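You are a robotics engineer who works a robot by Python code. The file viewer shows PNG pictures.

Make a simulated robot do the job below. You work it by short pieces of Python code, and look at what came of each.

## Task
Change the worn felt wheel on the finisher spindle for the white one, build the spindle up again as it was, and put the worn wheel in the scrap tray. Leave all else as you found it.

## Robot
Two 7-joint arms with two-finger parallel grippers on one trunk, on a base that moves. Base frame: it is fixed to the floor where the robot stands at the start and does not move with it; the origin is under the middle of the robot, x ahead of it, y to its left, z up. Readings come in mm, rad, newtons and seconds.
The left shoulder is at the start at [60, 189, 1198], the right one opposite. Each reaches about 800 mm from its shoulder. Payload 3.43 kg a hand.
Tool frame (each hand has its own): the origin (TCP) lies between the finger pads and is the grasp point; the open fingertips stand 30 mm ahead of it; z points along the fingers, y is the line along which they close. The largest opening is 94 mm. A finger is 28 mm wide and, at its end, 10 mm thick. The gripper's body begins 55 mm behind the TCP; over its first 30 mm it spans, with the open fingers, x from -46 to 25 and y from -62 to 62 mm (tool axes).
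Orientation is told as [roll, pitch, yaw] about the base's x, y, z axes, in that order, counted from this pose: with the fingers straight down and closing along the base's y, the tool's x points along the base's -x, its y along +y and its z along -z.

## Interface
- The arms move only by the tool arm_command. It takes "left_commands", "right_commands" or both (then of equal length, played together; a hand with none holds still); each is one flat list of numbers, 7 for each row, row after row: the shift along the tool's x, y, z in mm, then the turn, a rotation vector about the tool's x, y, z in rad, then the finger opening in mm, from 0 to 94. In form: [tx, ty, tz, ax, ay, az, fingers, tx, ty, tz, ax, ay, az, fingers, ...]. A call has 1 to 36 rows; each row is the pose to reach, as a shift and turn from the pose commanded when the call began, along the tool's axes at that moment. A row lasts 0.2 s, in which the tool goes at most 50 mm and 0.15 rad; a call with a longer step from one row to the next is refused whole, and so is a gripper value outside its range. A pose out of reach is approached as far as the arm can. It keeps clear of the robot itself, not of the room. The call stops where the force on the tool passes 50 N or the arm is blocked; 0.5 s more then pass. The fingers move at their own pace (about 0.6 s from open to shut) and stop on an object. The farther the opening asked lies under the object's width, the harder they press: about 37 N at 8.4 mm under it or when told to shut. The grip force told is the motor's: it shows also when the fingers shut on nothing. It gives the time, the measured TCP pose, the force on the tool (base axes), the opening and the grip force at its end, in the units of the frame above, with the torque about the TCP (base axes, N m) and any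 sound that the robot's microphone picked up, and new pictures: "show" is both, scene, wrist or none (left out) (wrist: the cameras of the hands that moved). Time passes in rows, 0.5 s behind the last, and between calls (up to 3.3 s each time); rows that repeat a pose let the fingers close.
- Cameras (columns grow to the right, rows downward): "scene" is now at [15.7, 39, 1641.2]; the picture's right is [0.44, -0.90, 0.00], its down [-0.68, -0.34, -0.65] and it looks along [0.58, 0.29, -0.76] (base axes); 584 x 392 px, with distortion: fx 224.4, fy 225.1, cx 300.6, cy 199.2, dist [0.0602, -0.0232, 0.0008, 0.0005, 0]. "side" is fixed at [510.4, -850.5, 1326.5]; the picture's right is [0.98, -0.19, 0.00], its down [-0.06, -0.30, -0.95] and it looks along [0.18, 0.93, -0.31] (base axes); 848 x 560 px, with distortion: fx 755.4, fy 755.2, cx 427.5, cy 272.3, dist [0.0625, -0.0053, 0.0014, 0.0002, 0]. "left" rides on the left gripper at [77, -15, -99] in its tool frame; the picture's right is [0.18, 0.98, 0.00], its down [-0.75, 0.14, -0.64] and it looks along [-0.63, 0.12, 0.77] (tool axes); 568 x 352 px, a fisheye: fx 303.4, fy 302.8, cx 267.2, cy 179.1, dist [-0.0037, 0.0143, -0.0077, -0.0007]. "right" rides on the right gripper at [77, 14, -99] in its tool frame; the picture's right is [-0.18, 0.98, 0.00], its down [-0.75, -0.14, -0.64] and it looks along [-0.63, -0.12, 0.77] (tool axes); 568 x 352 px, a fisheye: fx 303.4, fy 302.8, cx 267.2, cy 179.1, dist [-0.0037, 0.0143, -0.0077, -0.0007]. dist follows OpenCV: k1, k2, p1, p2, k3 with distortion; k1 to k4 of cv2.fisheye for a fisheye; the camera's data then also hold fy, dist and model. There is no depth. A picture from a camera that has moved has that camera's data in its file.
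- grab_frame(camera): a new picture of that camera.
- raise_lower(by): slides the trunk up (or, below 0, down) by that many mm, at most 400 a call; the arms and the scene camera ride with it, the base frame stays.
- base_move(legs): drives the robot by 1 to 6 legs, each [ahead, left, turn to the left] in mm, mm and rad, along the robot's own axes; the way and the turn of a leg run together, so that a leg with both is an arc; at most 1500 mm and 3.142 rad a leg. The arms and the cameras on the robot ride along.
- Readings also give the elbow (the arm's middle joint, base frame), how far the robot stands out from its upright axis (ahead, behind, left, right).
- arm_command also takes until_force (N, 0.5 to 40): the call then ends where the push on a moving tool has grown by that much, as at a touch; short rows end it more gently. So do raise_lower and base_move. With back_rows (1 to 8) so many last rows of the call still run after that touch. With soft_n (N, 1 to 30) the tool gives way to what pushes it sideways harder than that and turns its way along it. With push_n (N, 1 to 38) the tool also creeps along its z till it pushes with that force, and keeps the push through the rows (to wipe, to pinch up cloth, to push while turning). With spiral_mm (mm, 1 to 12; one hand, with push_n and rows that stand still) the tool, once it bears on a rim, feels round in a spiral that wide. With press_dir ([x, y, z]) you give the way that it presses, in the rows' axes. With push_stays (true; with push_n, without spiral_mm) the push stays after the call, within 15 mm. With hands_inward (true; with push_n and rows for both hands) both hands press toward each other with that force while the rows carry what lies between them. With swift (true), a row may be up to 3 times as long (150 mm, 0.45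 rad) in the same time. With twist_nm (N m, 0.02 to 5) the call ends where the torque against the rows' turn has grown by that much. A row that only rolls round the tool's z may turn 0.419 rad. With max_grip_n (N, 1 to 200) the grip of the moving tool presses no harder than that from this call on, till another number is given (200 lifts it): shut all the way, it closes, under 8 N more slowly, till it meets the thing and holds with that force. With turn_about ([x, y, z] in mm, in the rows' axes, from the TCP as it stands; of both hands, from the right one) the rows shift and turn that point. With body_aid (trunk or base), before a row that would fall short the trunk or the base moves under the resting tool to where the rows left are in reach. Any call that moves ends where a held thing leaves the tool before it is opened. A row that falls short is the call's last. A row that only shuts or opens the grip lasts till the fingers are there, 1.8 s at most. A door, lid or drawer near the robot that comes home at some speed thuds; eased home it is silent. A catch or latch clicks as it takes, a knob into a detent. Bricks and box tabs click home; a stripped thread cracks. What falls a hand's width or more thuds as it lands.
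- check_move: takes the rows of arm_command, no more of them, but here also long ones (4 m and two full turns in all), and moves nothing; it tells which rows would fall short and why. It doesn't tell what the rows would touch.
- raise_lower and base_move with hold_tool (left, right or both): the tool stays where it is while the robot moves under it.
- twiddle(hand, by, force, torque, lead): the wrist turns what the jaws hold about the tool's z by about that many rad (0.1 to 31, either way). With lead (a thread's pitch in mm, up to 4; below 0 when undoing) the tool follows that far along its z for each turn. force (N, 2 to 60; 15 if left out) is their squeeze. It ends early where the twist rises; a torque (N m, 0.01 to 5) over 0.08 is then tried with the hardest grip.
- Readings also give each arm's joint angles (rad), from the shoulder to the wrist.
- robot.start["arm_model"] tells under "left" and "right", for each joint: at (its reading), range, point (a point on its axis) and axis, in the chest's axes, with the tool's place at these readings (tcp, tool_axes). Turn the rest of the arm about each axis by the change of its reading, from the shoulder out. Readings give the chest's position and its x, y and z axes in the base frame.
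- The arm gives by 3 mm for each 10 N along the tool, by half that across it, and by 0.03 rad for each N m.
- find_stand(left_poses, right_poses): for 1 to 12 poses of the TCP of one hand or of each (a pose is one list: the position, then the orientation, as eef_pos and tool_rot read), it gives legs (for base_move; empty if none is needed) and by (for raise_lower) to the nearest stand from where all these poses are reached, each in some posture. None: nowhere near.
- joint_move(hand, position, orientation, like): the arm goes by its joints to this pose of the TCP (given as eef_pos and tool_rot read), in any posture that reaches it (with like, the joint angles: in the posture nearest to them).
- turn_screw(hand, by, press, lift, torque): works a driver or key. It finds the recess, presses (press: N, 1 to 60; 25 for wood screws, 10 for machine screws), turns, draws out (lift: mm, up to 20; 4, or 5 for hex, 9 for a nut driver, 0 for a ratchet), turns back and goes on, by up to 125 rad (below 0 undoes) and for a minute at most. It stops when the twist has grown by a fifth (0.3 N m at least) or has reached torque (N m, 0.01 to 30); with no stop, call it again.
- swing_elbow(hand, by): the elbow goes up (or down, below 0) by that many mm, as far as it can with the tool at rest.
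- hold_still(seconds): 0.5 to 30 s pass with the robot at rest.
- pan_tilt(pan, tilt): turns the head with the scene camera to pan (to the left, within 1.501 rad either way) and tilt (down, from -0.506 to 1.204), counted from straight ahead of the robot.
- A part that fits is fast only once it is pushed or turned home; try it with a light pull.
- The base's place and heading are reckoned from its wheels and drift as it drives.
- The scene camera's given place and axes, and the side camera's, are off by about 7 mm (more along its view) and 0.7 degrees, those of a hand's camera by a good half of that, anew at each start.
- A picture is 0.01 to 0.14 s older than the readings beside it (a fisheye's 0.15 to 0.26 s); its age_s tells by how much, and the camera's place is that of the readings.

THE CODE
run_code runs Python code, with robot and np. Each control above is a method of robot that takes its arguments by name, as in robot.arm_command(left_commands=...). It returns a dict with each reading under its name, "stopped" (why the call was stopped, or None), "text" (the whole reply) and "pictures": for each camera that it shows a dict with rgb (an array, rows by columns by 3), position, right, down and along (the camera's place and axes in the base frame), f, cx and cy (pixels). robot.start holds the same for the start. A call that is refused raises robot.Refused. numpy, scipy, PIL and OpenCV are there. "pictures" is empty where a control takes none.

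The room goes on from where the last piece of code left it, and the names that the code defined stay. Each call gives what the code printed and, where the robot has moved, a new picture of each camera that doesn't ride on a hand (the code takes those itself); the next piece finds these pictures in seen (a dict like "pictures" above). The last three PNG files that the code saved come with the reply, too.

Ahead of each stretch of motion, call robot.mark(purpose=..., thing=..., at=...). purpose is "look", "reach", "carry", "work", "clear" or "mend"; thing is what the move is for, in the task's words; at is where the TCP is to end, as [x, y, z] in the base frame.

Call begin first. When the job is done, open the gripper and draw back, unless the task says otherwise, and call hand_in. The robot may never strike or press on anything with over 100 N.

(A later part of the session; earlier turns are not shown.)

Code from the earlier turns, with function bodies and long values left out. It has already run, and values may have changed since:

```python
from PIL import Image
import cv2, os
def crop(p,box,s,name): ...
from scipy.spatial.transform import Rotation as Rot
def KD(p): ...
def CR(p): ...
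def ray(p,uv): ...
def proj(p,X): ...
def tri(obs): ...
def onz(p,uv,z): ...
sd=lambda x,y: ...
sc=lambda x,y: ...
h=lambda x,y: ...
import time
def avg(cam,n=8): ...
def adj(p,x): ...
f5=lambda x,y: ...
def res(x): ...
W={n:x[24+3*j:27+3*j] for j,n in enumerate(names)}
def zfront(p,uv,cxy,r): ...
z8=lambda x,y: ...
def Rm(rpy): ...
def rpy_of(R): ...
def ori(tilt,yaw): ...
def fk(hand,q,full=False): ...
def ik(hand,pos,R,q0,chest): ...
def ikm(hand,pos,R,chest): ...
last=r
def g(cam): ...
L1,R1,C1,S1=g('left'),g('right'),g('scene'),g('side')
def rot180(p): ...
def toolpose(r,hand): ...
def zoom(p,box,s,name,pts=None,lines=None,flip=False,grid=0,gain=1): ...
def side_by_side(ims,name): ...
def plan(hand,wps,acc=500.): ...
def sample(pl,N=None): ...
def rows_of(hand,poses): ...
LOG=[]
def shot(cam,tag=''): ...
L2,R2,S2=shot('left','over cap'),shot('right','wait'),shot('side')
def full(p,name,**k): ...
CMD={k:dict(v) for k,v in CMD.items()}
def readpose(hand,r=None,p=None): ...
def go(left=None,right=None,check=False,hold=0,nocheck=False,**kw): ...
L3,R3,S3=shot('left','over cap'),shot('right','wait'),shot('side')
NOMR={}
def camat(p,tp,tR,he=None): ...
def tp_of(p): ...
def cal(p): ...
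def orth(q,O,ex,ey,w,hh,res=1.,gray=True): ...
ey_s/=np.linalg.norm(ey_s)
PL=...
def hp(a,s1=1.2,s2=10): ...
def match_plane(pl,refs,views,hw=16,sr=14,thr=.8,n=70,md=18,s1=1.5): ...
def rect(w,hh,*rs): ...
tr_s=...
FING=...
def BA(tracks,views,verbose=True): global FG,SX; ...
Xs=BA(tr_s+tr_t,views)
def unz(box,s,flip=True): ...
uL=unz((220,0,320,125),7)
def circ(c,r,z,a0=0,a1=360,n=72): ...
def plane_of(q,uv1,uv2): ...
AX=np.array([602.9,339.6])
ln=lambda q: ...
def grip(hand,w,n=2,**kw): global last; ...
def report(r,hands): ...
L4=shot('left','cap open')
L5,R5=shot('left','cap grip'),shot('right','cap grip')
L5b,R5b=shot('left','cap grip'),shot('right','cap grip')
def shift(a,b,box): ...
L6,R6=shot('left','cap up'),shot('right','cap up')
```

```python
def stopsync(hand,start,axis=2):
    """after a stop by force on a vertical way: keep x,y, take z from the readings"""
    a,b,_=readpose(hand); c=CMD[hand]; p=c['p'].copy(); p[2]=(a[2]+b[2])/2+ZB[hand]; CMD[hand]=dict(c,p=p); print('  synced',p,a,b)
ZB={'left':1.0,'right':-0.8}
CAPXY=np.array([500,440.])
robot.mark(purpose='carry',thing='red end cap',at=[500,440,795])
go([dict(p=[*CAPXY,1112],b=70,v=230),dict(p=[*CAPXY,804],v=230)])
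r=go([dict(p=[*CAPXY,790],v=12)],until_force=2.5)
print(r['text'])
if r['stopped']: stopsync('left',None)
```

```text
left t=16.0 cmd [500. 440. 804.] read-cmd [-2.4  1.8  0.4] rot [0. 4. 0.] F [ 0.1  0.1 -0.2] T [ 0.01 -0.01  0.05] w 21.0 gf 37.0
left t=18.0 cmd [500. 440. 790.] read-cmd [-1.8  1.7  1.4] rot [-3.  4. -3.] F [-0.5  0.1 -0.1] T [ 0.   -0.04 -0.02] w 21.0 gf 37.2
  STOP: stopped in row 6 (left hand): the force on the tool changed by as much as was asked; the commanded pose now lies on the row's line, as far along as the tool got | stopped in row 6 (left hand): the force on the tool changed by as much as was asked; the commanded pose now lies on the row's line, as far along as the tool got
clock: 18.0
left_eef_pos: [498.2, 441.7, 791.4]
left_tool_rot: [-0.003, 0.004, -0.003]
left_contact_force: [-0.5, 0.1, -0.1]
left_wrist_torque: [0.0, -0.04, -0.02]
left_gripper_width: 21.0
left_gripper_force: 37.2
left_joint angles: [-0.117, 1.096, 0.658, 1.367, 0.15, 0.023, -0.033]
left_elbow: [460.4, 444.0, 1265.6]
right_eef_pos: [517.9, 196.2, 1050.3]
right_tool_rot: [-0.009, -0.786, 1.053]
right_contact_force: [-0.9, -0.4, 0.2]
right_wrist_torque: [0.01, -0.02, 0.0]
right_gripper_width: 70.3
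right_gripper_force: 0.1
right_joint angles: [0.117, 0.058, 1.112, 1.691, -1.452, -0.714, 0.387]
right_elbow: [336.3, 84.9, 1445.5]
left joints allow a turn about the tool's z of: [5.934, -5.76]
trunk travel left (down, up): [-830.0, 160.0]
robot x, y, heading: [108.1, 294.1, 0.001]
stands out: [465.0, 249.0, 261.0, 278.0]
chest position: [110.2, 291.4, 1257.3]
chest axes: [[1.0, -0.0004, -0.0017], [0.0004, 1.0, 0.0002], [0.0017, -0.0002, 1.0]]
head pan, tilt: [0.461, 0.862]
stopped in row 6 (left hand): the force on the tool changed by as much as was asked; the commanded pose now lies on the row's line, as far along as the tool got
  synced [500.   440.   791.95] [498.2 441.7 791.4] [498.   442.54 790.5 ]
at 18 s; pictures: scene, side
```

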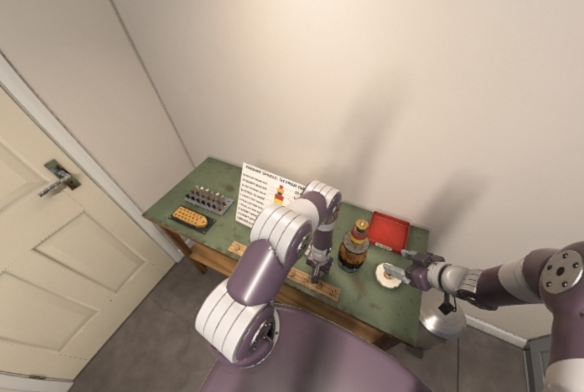

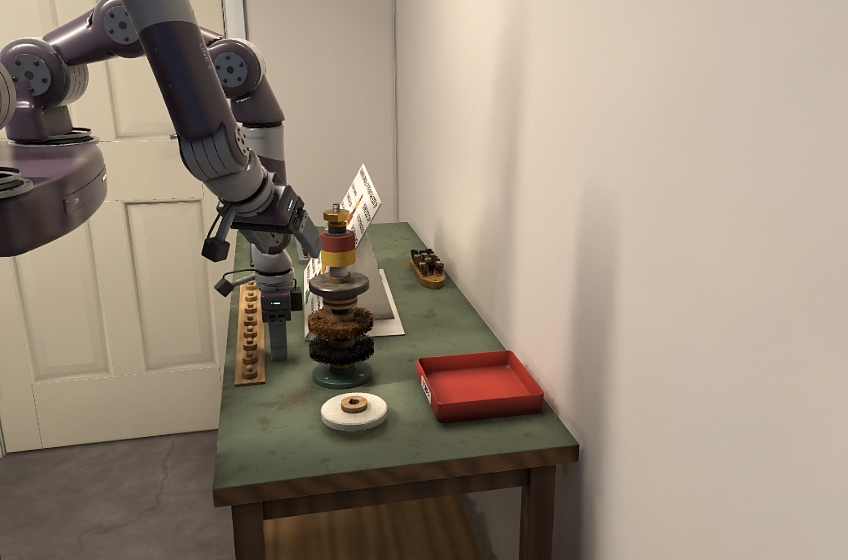

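```python
L7=shot('left','cap down'); S7=shot('side')
CAPZ=CMD['left']['p'][2]
robot.mark(purpose='clear',thing='red end cap',at=[500,440,830])
grip('left',36,n=2)
robot.mark(purpose='reach',thing='brass thumb nut',at=[602.9,339.6,1100])
YN=-20.6
go([dict(p=[*CAPXY,830],v=150),dict(p=[*CAPXY,1125],b=70,v=240,g=54,o=ori(0,-12)),dict(p=[*AX,1112],o=ori(0,YN),b=12),dict(p=[*AX,1100],v=60)])
full(L7,'a.png')
```

```text
left t=18.8 cmd [500.   440.   791.95] read-cmd [-1.    0.8  -0.25] rot [-3.  4. -3.] F [ 0.4  0.1 -0.1] T [ 0.   -0.01  0.02] w 35.9 gf 0.1
left t=22.0 cmd [ 602.9  339.6 1100. ] read-cmd [ 0.   0.1 -2. ] rot [ 2. -1. -1.] F [ 0.1 -0.2 -0.8] T [ 0.01 -0.04 -0.03] w 54.2 gf 0.1
at 22 s; pictures: scene, side, a.png
```

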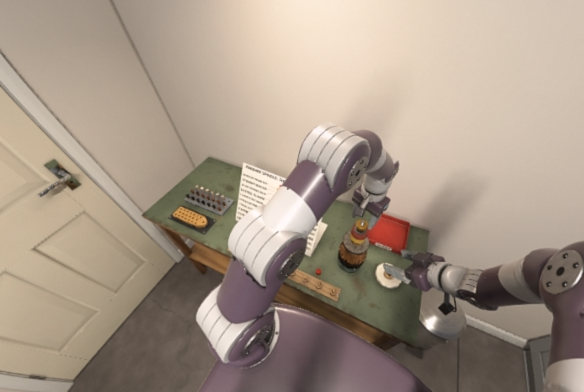

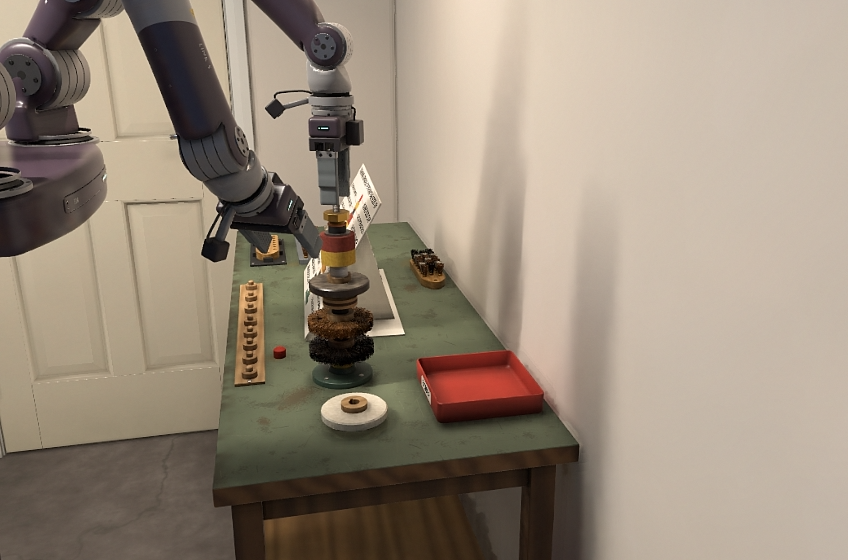

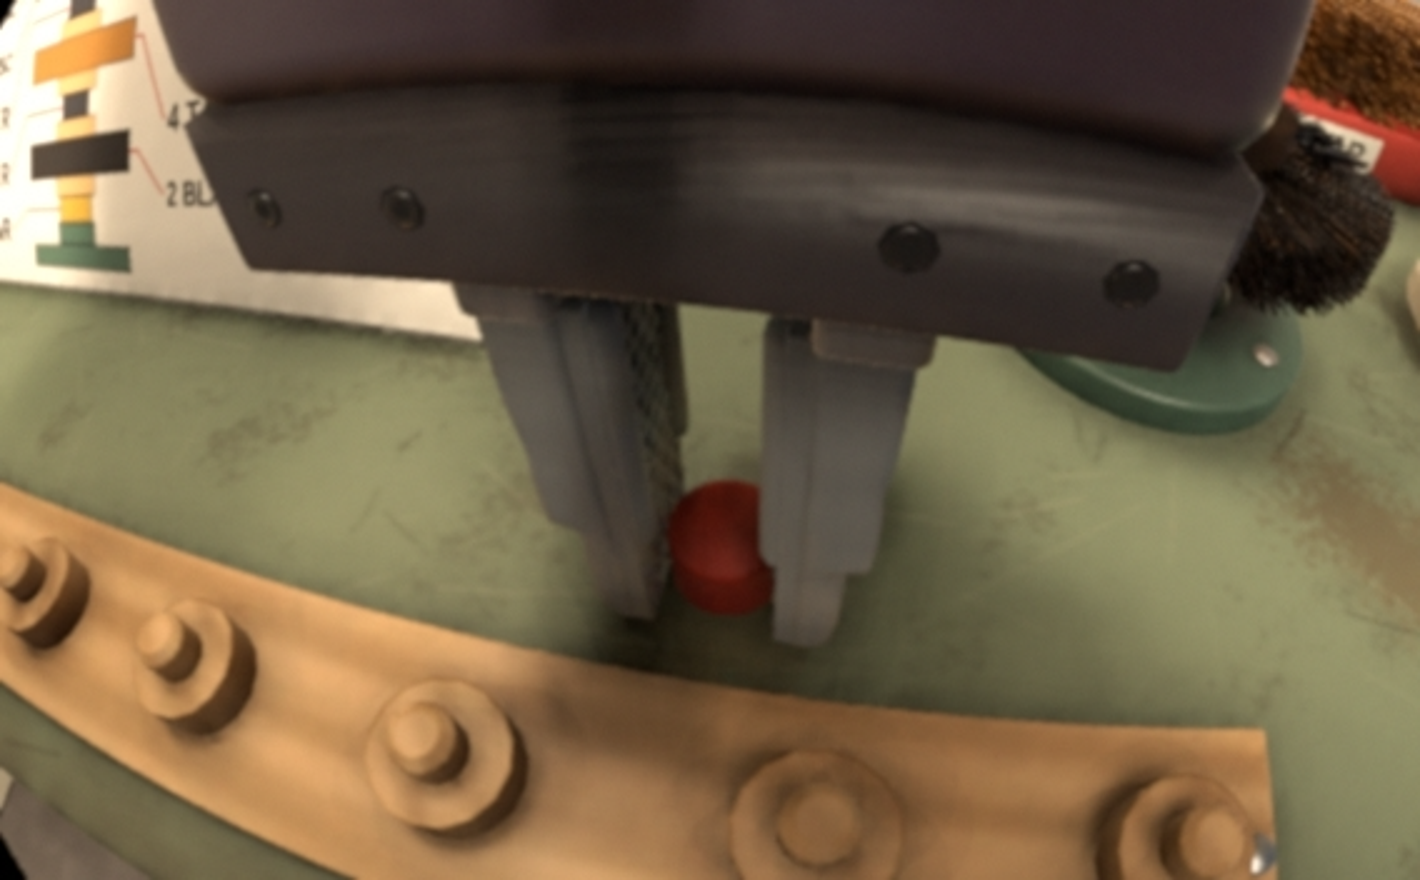

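```python
L8,R8=shot('left','over nut'),shot('right','over nut')
q=cal(L8)
def octa(c,z,a0,r=21): 
    a=np.radians(a0+45*np.arange(9)); return np.c_[c[0]+r*np.cos(a),c[1]+r*np.sin(a),np.full(9,z)]
side_by_side([zoom(L8,(205,30,335,180),6,None,flip=True,lines=[proj(q,octa(AX,1049.5,2)),proj(q,circ(AX,5,1063)),proj(q,circ(AX,28,1014,100,260))]),zoom(R8,(250,130,330,230),8,None,flip=True,gain=1.3)],'a.png')
```

```text
at 22 s; pictures: a.png
```

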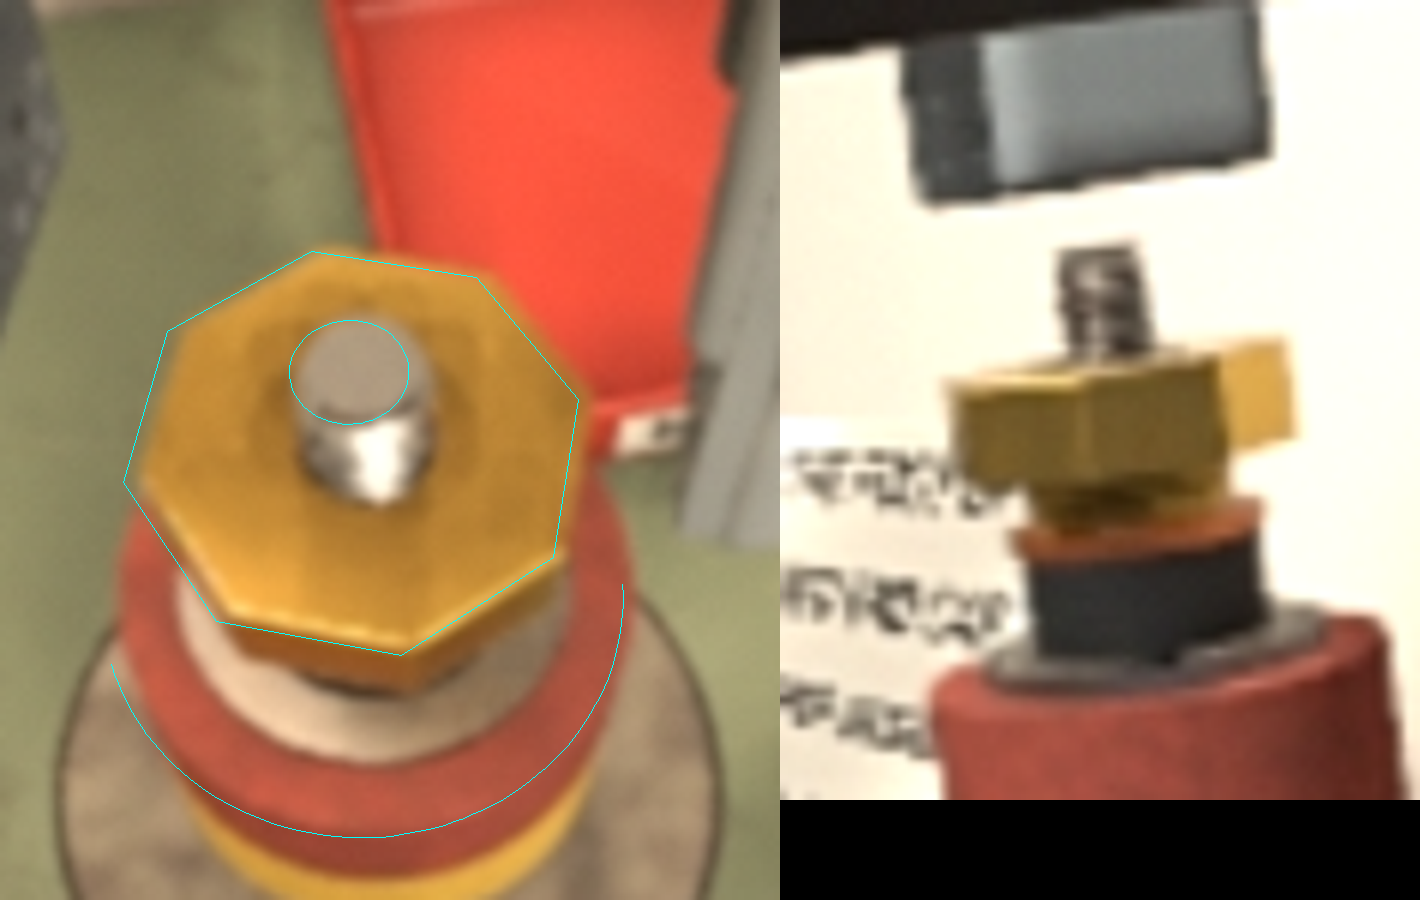

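```python
FING+=[('left',21.0,1,1,(304.9,104.9)),('left',21.0,1,-1,(258.5,95.5))]
L7['sg']=np.array([1.2,1.2,1.2,.003,.003,.003])
R5b['sg']=np.array([1.2,1.2,1.2,.003,.003,.003])
views=[L1,L2,L3,R1,R2,R5b,L8,L7]
W['sb']=W['sb']; 
sp_=Xs[:len(tr_s)]; c_=sp_.mean(0); n_=np.linalg.svd(sp_-c_)[2][2]; O_=PL['sign'][0]; O_=O_-n_*((O_-c_)@n_)
ex_=np.array([0,-1.,0]); ex_-=n_*(ex_@n_); ex_/=np.linalg.norm(ex_); ey_=-ey_s-n_*(-ey_s@n_); ey_-=ex_*(ey_@ex_); ey_/=np.linalg.norm(ey_)
PL['sign']=(O_,ex_,ey_,380,340); PL['table']=(np.array([920,1150,761.5]),)+PL['table'][1:]
tr_s=match_plane(PL['sign'],[(L2,rect(380,340,(170,20,350,310),(20,165,170,310))),(R2,rect(380,340,(20,20,200,160)))],views,n=30,sr=8)
tr_t=match_plane(PL['table'],[(R1,rect(1130,530,(200,400,1090,440),(880,200,1090,240),(850,390,1090,500),(680,200,715,400))),(L3,rect(1130,530,(670,40,820,150),(1045,40,1085,300)))],views+[S3],hw=18,thr=.7,n=25,md=22,s1=2,sr=9)
print(len(tr_s),len(tr_t),[sum(any(v is u for u,_ in t[1]) for t in tr_s+tr_t) for v in views+[S3]])
u8=unz((205,30,335,180),6); uR8=unz((250,130,330,230),8); R8['d']=R5b.get('d',np.zeros(6))
oc8=[(490,272),(590,398),(565,553),(412,655),(228,617),(135,478),(180,328),(322,243)]
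man=[]
oc3=[(543,190),(587,343),(497,487),(325,528),(172,438),(140,283),(232,150),(392,108)]
for i in range(8):
    ob=[(L3,uL(*oc3[i])),(L8,u8(*oc8[i]))]
    if i==2: ob.append((R5b,uR8(1086-780,372)))
    if i==1: ob.append((R5b,uR8(1217-780,352)))
    man.append((onz(cal(L3),ob[0][1],1049.5),ob))
Xs=BA(tr_s+tr_t+man,views); print('table z',np.sort(Xs[len(tr_s):-8,2])); print(Xs[-8:],Xs[-8:].mean(0))
```

```text
52 15 [39, 42, 60, 45, 51, 29, 26, 4, 14]
rms 0.3812257553197289
L [-6.27 -3.29  2.4   2.52  5.57  0.93] [0.53 0.39 0.81 2.23 2.69 1.91]
R [-6.26 -2.45  3.52  4.63  3.23  1.02] [0.54 0.38 0.76 2.19 2.67 1.84]
S [10.03  5.13  4.31 -0.05 -0.97 -3.13]
FG [13.47  0.65 29.75] [0.11 0.2  0.48]
left stand [-0.03  0.4  -1.04 -1.3   0.   -0.33]
left over cap [-0.76  0.74 -0.14 -0.71 -0.75 -0.11]
left over cap [ 0.38 -0.8  -0.32  0.07  2.42 -1.27]
right stand [ 1.71  1.38 -0.97  1.93 -0.18 -2.12]
right wait [-0.05 -1.09  0.96  3.56  1.13 -1.73]
right cap grip [-0.75 -0.65  0.91 -0.08 -0.96  1.76]
left over nut [-0.13  0.47  0.66  3.08 -3.39 -0.33]
left cap down [-0.88 -0.25 -0.47 -0.32 -0.23  1.76]
fing [-0.68  1.44  0.76 -0.8  -1.08 -0.17 -0.69  0.61 -0.7  -0.05  0.28 -0.47
 -0.05  0.49  0.48 -0.61 -0.18  2.76  0.63  0.6  -0.15 -1.19  0.08 -0.93
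  0.46  1.   -0.59  0.57 -1.   -2.38  1.98 -1.13 -0.09  0.5 ]
table z [759.98 760.05 760.75 760.98 761.07 761.16 761.18 761.31 761.33 761.37
 761.44 761.64 761.65 761.72 761.85]
[[ 618.14  324.78 1050.97]
 [ 603.75  318.5  1050.05]
 [ 589.18  324.08 1049.89]
 [ 583.41  338.52 1046.67]
 [ 589.02  353.58 1047.66]
 [ 603.33  360.04 1048.33]
 [ 617.66  354.29 1049.79]
 [ 623.74  339.96 1051.73]] [ 603.53  339.22 1049.39]
at 22 s; pictures: none, as the robot has not moved
```

```python
AX=np.array([603.4,338.8]); ZN=1067.5
robot.mark(purpose='reach',thing='brass thumb nut',at=[*AX,ZN])
go([dict(p=[*AX,1085],v=80),dict(p=[*AX,ZN],g=50,v=60)])
grip('left',0)
L9,R9=shot('left','nut grip'),shot('right','nut grip')
robot.mark(purpose='work',thing='brass thumb nut',at=[*AX,ZN+.3])
r=go([dict(p=[*AX,ZN+.05],o=ori(0,YN+8),v=40),dict(p=[*AX,ZN+.25],o=ori(0,YN+45),v=150)],twist_nm=1.2)
L10,R10=shot('left','nut 45'),shot('right','nut 45')
side_by_side([zoom(p,(205,50,345,200),4,None,flip=True) for p in(L9,L10)],'a.png')
side_by_side([zoom(p,(250,130,330,230),7,None,flip=True,gain=1.3) for p in(R9,R10)],'b.png')
```

```text
left t=22.9 cmd [ 603.4  338.8 1067.5] read-cmd [ 0.   0.4 -2.6] rot [ 5.  1. -1.] F [ 0.  -0.4  0.4] T [-0.01 -0.01 -0.01] w 50.0 gf 0.1
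left t=23.8 cmd [ 603.4  338.8 1067.5] read-cmd [-0.2  0.8 -2.4] rot [ 1.  1. -4.] F [ 0.7  0.  -0.7] T [ 0.03 -0.05 -0.05] w 38.6 gf 36.7
left t=26.8 cmd [ 603.4   338.8  1067.75] read-cmd [-0.2   0.8  -2.45] rot [ 2.  3. -1.] F [ 0.7  0.7 -0.2] T [-0.02 -0.01 -0.02] w 38.6 gf 36.6
at 27 s; pictures: scene, side, a.png, b.png
```

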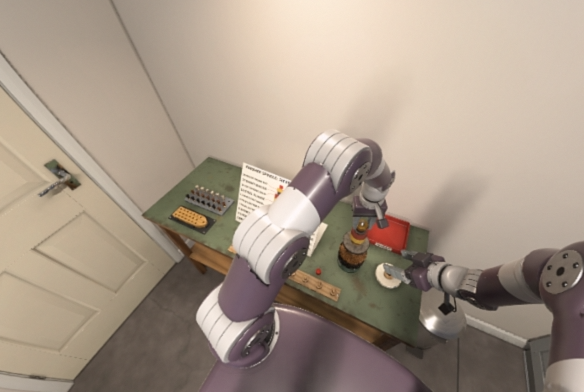

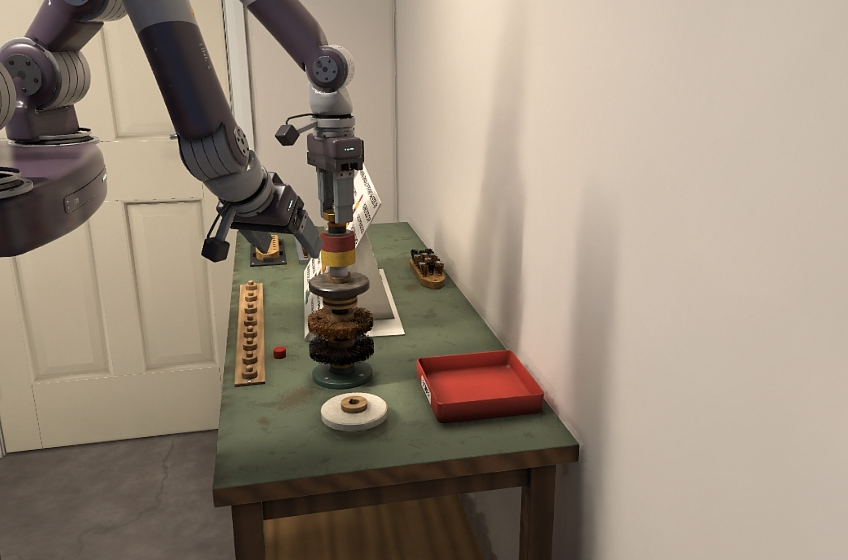

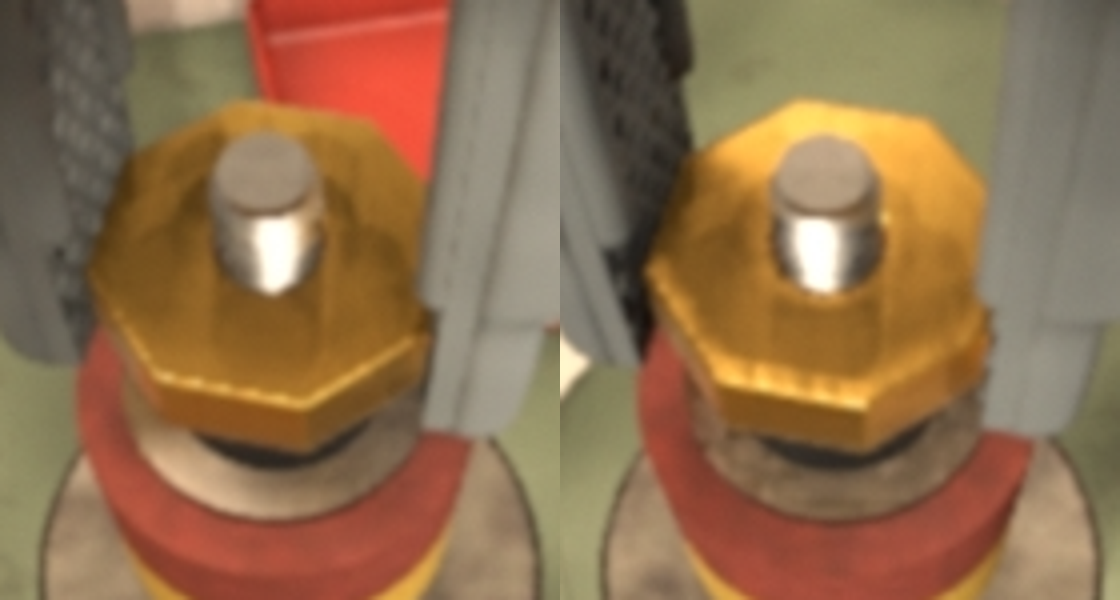

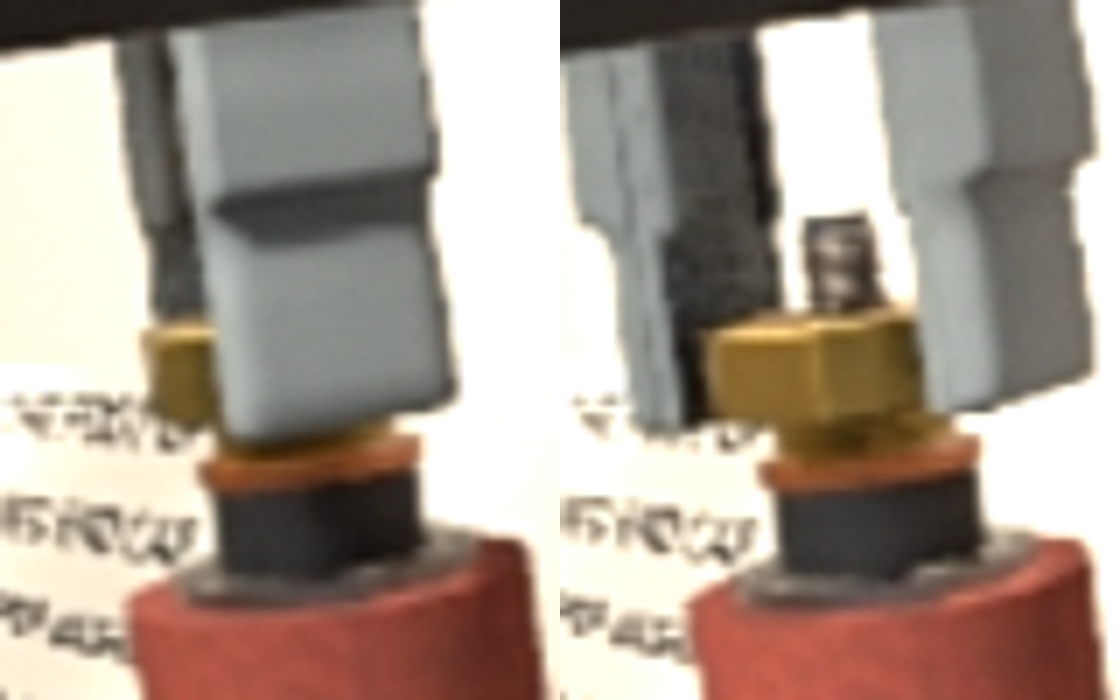

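```python
r=robot.twiddle(hand='left',by=-6.283,force=20,torque=0.5,lead=-2.0); last=r; print(r['text'])
L11,R11=shot('left','nut tw1'),shot('right','nut tw1')
side_by_side([zoom(L11,(205,50,345,200),5,None,flip=True),zoom(R11,(250,130,330,230),8,None,flip=True,gain=1.3)],'a.png')
```

```text
clock: 58.8
left_eef_pos: [603.0, 339.0, 1067.7]
left_tool_rot: [-0.002, 0.003, 0.422]
left_contact_force: [0.0, 0.5, 0.6]
left_mean force: [0.18, 0.05, 0.01]
left_wrist_torque: [0.01, 0.0, 0.02]
left_gripper_width: 58.5
left_gripper_force: 0.1
left_joint angles: [-0.314, 0.623, 0.358, 1.4, 0.005, 0.761, 0.733]
left_elbow: [400.2, 407.0, 1444.6]
right_eef_pos: [517.8, 195.9, 1050.3]
right_tool_rot: [-0.009, -0.786, 1.053]
right_contact_force: [-0.5, -0.1, 0.0]
right_mean force: [-0.08, 0.03, 0.0]
right_wrist_torque: [-0.01, 0.01, 0.01]
right_gripper_width: 70.3
right_gripper_force: 0.0
right_joint angles: [0.117, 0.058, 1.112, 1.691, -1.452, -0.714, 0.387]
right_elbow: [335.5, 85.6, 1448.3]
trunk travel left (down, up): [-830.0, 160.0]
robot x, y, heading: [108.1, 294.1, 0.001]
stands out: [546.0, 249.0, 271.0, 279.0]
chest position: [110.2, 291.1, 1257.3]
chest axes: [[1.0, -0.0004, -0.0017], [0.0004, 1.0, 0.0004], [0.0017, -0.0004, 1.0]]
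head pan, tilt: [0.461, 0.862]
fingers rolled: -6.283
strokes: 4
at 59 s; pictures: scene, side, a.png
```

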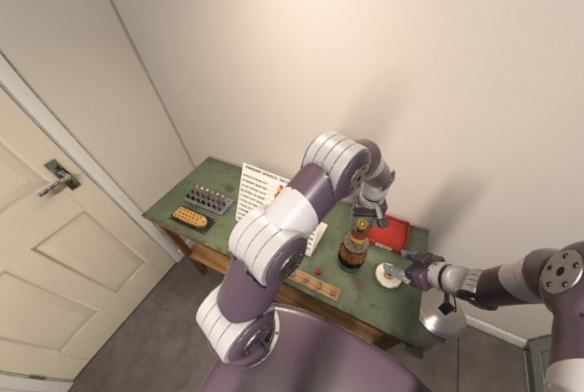

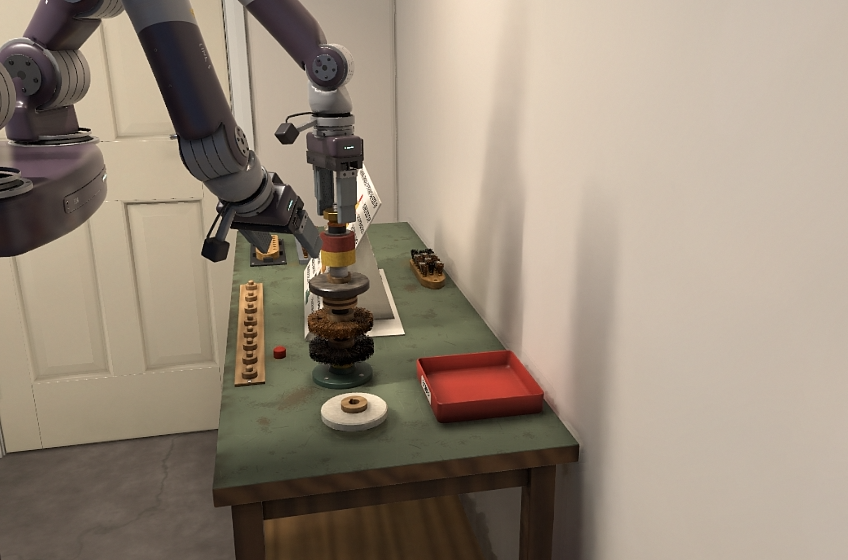

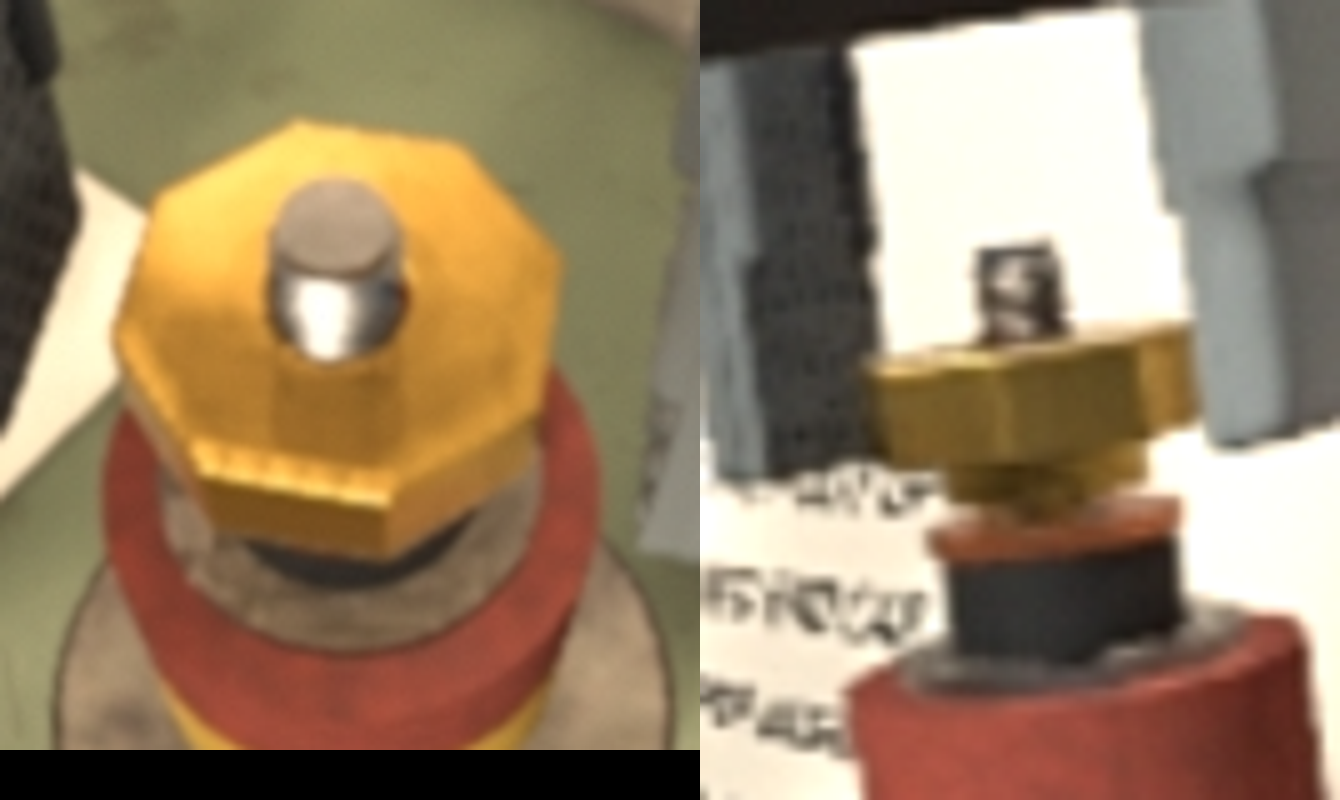

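```python
robot.mark(purpose='work',thing='brass thumb nut',at=[*AX,ZN+10])
r=robot.twiddle(hand='left',by=-31,force=20,torque=0.5,lead=-2.0); last=r
print('\n'.join(l for l in r['text'].split('\n') if not l.startswith('right_')))
L12,R12=shot('left','nut tw2'),shot('right','nut tw2')
side_by_side([zoom(L12,(205,50,345,200),5,None,flip=True),zoom(R12,(250,130,330,230),8,None,flip=True,gain=1.3)],'a.png')
```

```text
clock: 131.3
left_eef_pos: [602.3, 338.2, 1074.0]
left_tool_rot: [-0.008, 0.0, 2.338]
left_contact_force: [0.2, -0.9, 0.2]
left_mean force: [0.4, -0.27, 0.02]
left_wrist_torque: [-0.03, -0.01, 0.01]
left_gripper_width: 58.5
left_gripper_force: 0.0
left_joint angles: [-0.318, 0.574, 0.428, 1.353, -0.009, 0.78, 2.662]
left_elbow: [396.1, 408.7, 1449.2]
trunk travel left (down, up): [-830.0, 160.0]
robot x, y, heading: [108.1, 294.1, 0.001]
stands out: [585.0, 249.0, 271.0, 279.0]
chest position: [110.2, 291.1, 1257.3]
chest axes: [[1.0, -0.0004, -0.0017], [0.0004, 1.0, 0.0004], [0.0017, -0.0004, 1.0]]
head pan, tilt: [0.461, 0.862]
fingers rolled: -17.628
strokes: 7
at 131 s; pictures: scene, side, a.png
```

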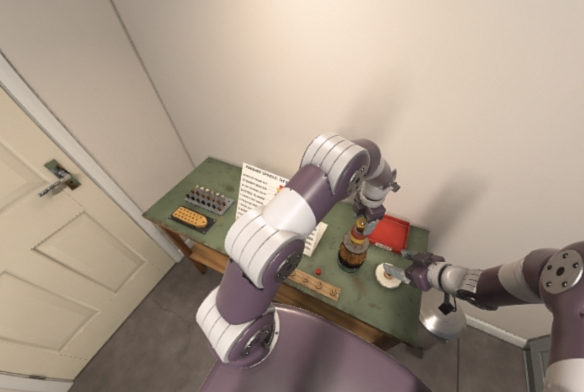

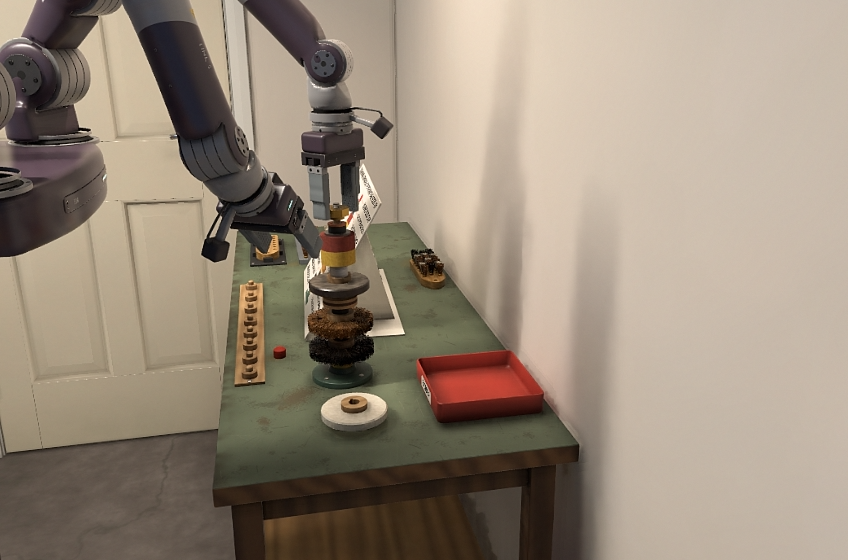

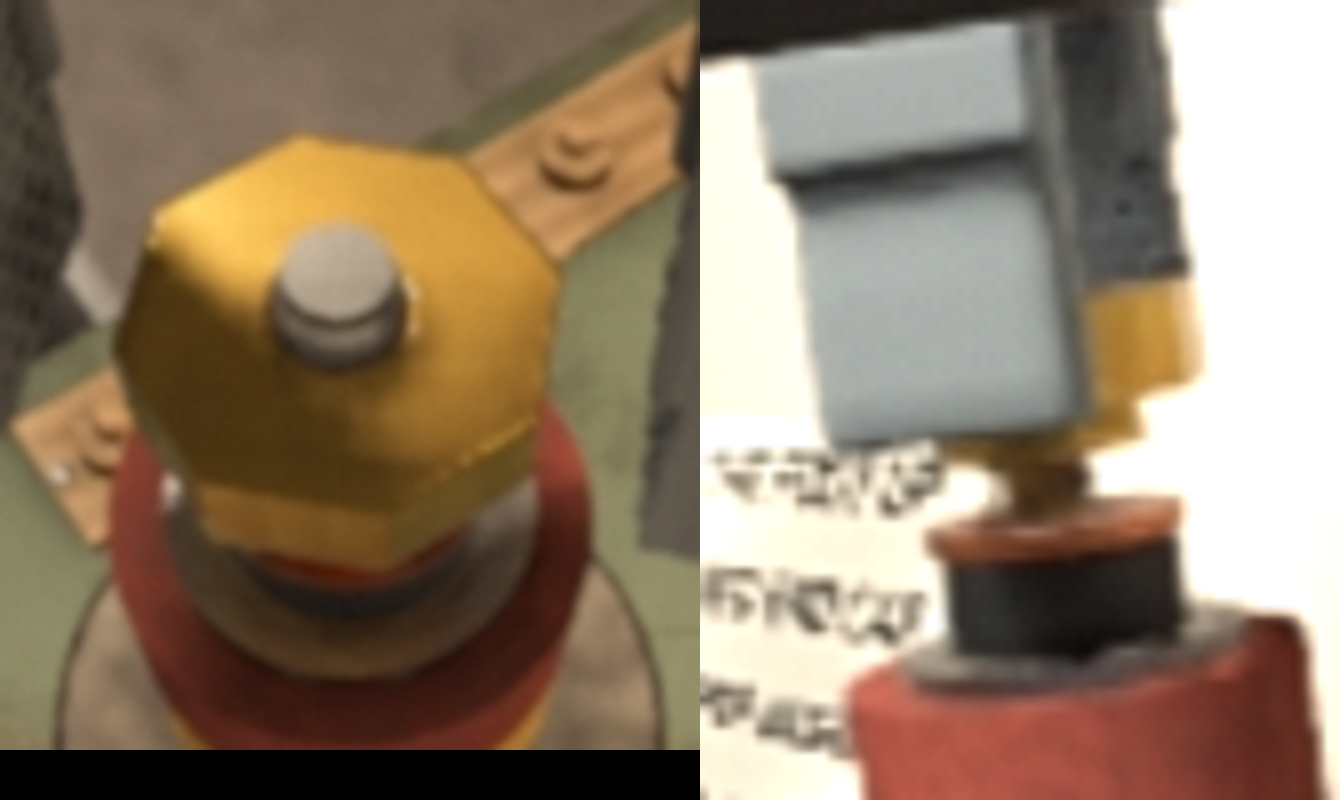

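```python
robot.mark(purpose='work',thing='brass thumb nut',at=[*AX,ZN+14])
r=robot.twiddle(hand='left',by=-31,force=20,torque=0.5,lead=-2.0); last=r
print('\n'.join(l for l in r['text'].split('\n') if not l.startswith('right_')))
L13,R13=shot('left','nut tw3'),shot('right','nut tw3')
side_by_side([zoom(L13,(205,50,345,200),5,None,flip=True),zoom(R13,(250,130,330,230),8,None,flip=True,gain=1.3)],'a.png')
```

```text
clock: 162.3
left_eef_pos: [603.4, 338.7, 1080.7]
left_tool_rot: [-0.006, -0.002, 2.33]
left_contact_force: [0.4, -1.6, -0.2]
left_wrist_torque: [0.01, -0.01, 0.01]
left_gripper_width: 38.7
left_gripper_force: 17.5
left_joint angles: [-0.318, 0.562, 0.431, 1.346, -0.009, 0.801, 2.655]
left_elbow: [390.0, 406.0, 1450.8]
trunk travel left (down, up): [-830.0, 160.0]
robot x, y, heading: [108.1, 294.1, 0.001]
stands out: [585.0, 249.0, 271.0, 279.0]
chest position: [110.3, 291.1, 1257.3]
chest axes: [[1.0, -0.0004, -0.0018], [0.0004, 1.0, 0.0004], [0.0018, -0.0004, 1.0]]
head pan, tilt: [0.461, 0.862]
fingers rolled: -6.283
strokes: 3
stopped: it has come off its thread and is still held
at 162 s; pictures: scene, side, a.png
```

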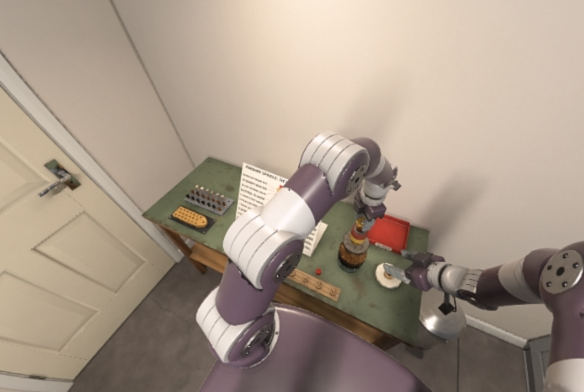

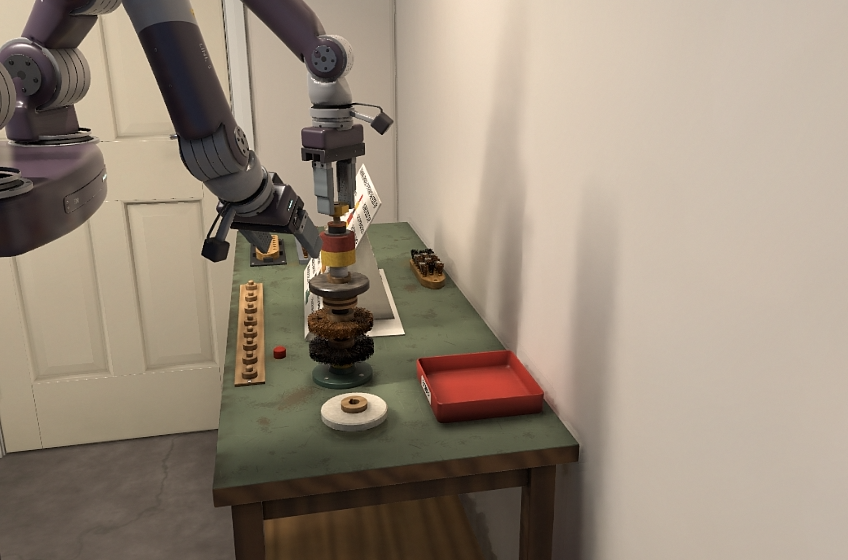

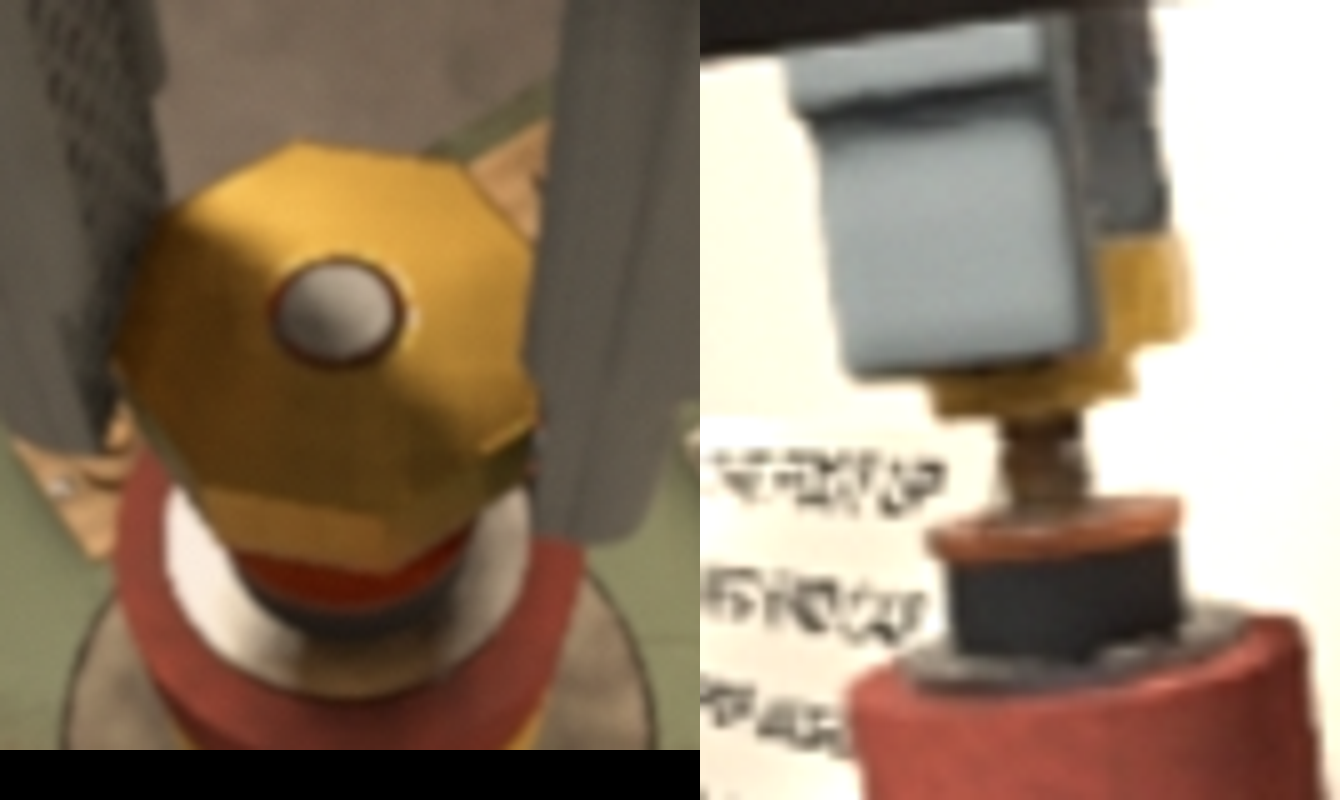

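```python
a,b,Rr=readpose('left'); print(a,b,rpy_of(Rr))
CMD['left']=dict(p=np.array([*AX,1082.3]),R=Rm([0,0,2.335]),g=0.)
NUTXY=np.array([508,510.])
robot.mark(purpose='carry',thing='brass thumb nut',at=[*NUTXY,799])
r=go([dict(p=[*AX,1110],v=25)],until_force=10)
if not r['stopped']:
    L14,R14=shot('left','nut up'),shot('right','nut up')
    go([dict(p=[*AX,1120],b=8,v=100),dict(p=[*NUTXY,1110],o=ori(0,35),b=70,v=235),dict(p=[*NUTXY,900],o=ori(0,0),v=235),dict(p=[*NUTXY,807],v=235)])
    r=go([dict(p=[*NUTXY,793],v=12)],until_force=2.5)
    if r['stopped']: stopsync('left',None)
    side_by_side([zoom(L14,(205,50,345,200),5,None,flip=True),zoom(R14,(250,130,330,230),8,None,flip=True,gain=1.3)],'a.png')
```

```text
[ 603.4  338.7 1080.7] [ 603.79  339.67 1080.8 ] [-0.01 -0.    2.33]
left t=163.9 cmd [ 603.4  338.8 1110. ] read-cmd [0.9 0.4 0.6] rot [ 6. -3. -5.] F [ 0.6  0.2 -1.4] T [0.   0.01 0.  ] w 38.6 gf 36.0
left t=168.9 cmd [508. 510. 807.] read-cmd [ 0.3  1.9 -0.4] rot [10. -4. -3.] F [ 0.9  0.  -2. ] T [-0.03  0.01  0.  ] w 38.6 gf 35.7
left t=170.6 cmd [508. 510. 793.] read-cmd [0.6 1.8 3.5] rot [10. -2. -3.] F [ 0.8  1.  -1. ] T [0.02 0.   0.  ] w 38.6 gf 36.6
  STOP: stopped in row 6 (left hand): the force on the tool changed by as much as was asked; the commanded pose now lies on the row's line, as far along as the tool got | stopped in row 6 (left hand): the force on the tool changed by as much as was asked; the commanded pose now lies on the row's line, as far along as the tool got
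  synced [508.   510.   797.53] [508.6 511.8 796.5] [510.16 513.09 796.56]
at 171 s; pictures: scene, side, a.png
```

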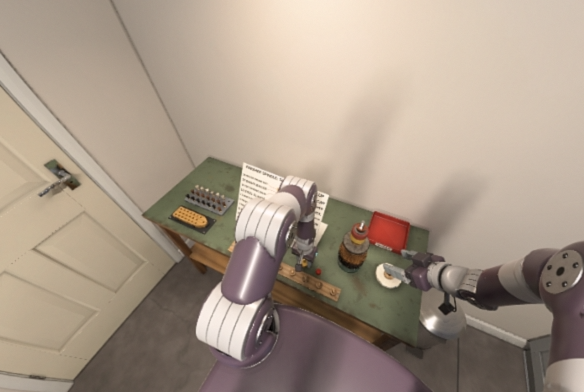

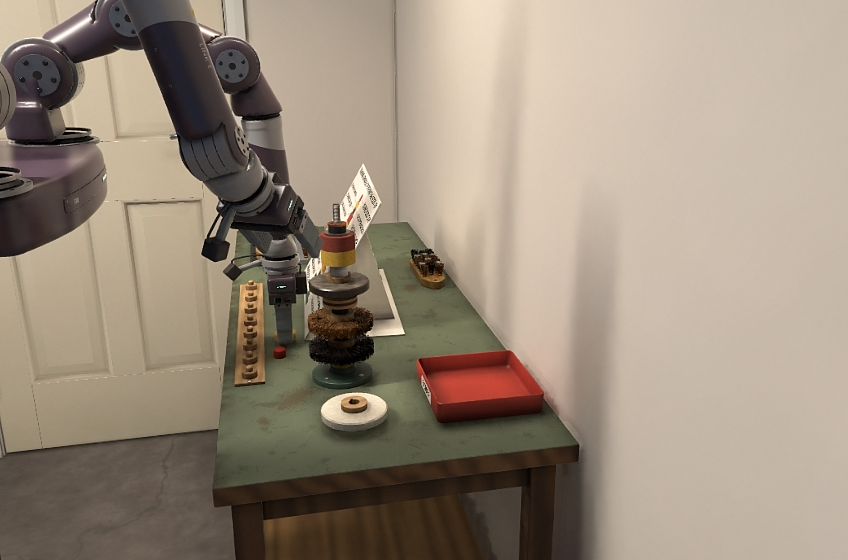

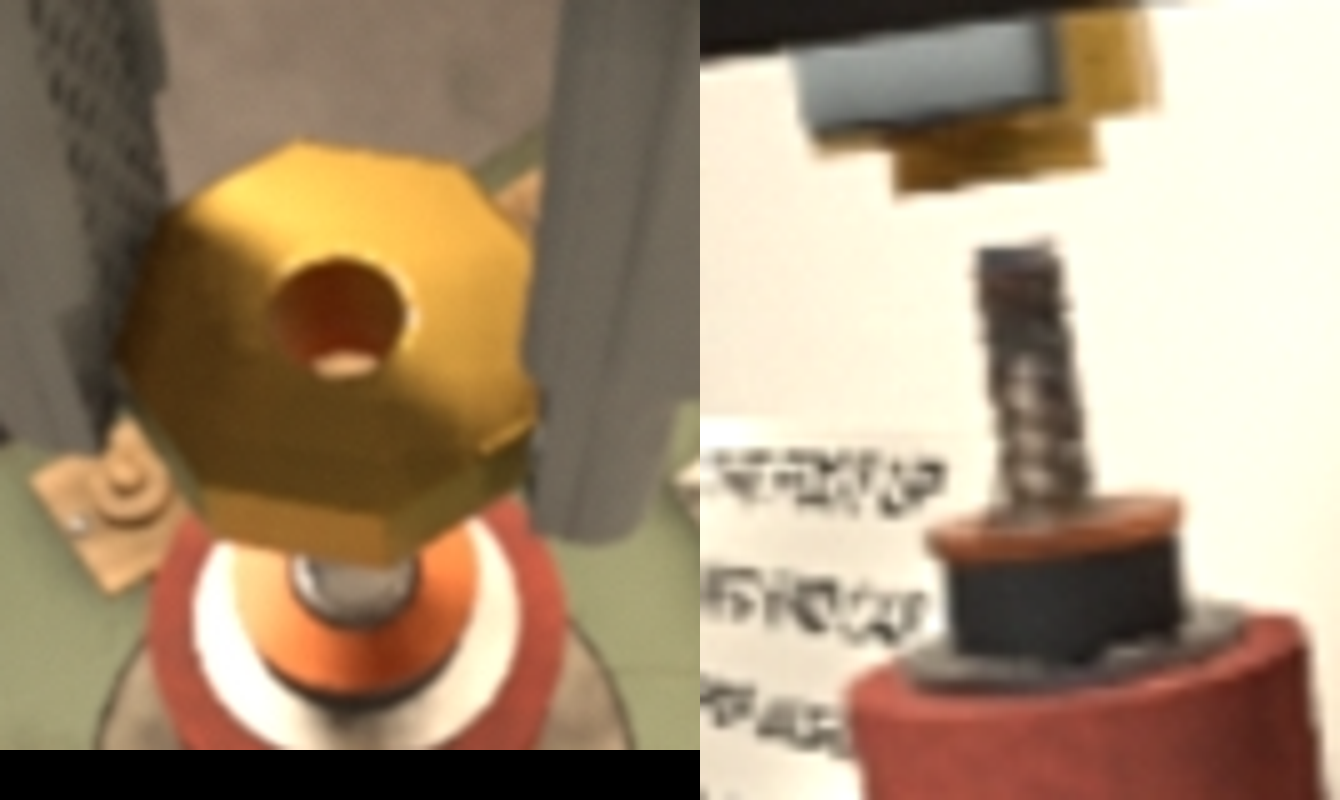

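```python
L15=shot('left','nut down')
def fixcmd(hand,w,pivot,dp=(0,0,0)):
    Rw=Rot.from_rotvec(w).as_matrix(); c=CMD[hand]
    CMD[hand]=dict(c,p=Rw@(c['p']-pivot)+pivot+dp,R=Rw@c['R'])
for p in(L13,L14,L15):
    print(1000*Rot.from_matrix((CR(p).T@NOMR['left'])@(p['cmd']['left']['R'] if p is not L13 else Rm([0,0,2.335])).T).as_rotvec())
z=CMD['left']['p'][2]; fixcmd('left',np.array([.0075,-.003,-.003]),np.array([*AX,1082.3])); CMD['left']['p'][2]=z
L15['cmd']={k:dict(v) for k,v in CMD.items()}; NUTP=dict(CMD['left']); print(NUTP['p'])
def ortho_rgb(p,c,z,wx,wy,res):
    return orth(cal(p),np.array([c[0]+wx/2,c[1]+wy/2,z]),np.array([0,-1.,0]),np.array([-1.,0,0]),int(wy/res),int(wx/res),res,gray=False)
o=Image.new('RGB',(1400,960))
for i,p in enumerate([L7,L15,R1]): o.paste(Image.fromarray(ortho_rgb(p,(445,500),775,80,350,.25)),(0,320*i))
o.save('a.png'); full(L15,'b.png')
```

```text
[ 5.33 -3.94 -4.56]
[ 7.57 -3.23 -4.97]
[ 6.95 -4.43 -2.15]
[509.37 512.42 797.53]
at 171 s; pictures: a.png, b.png
```

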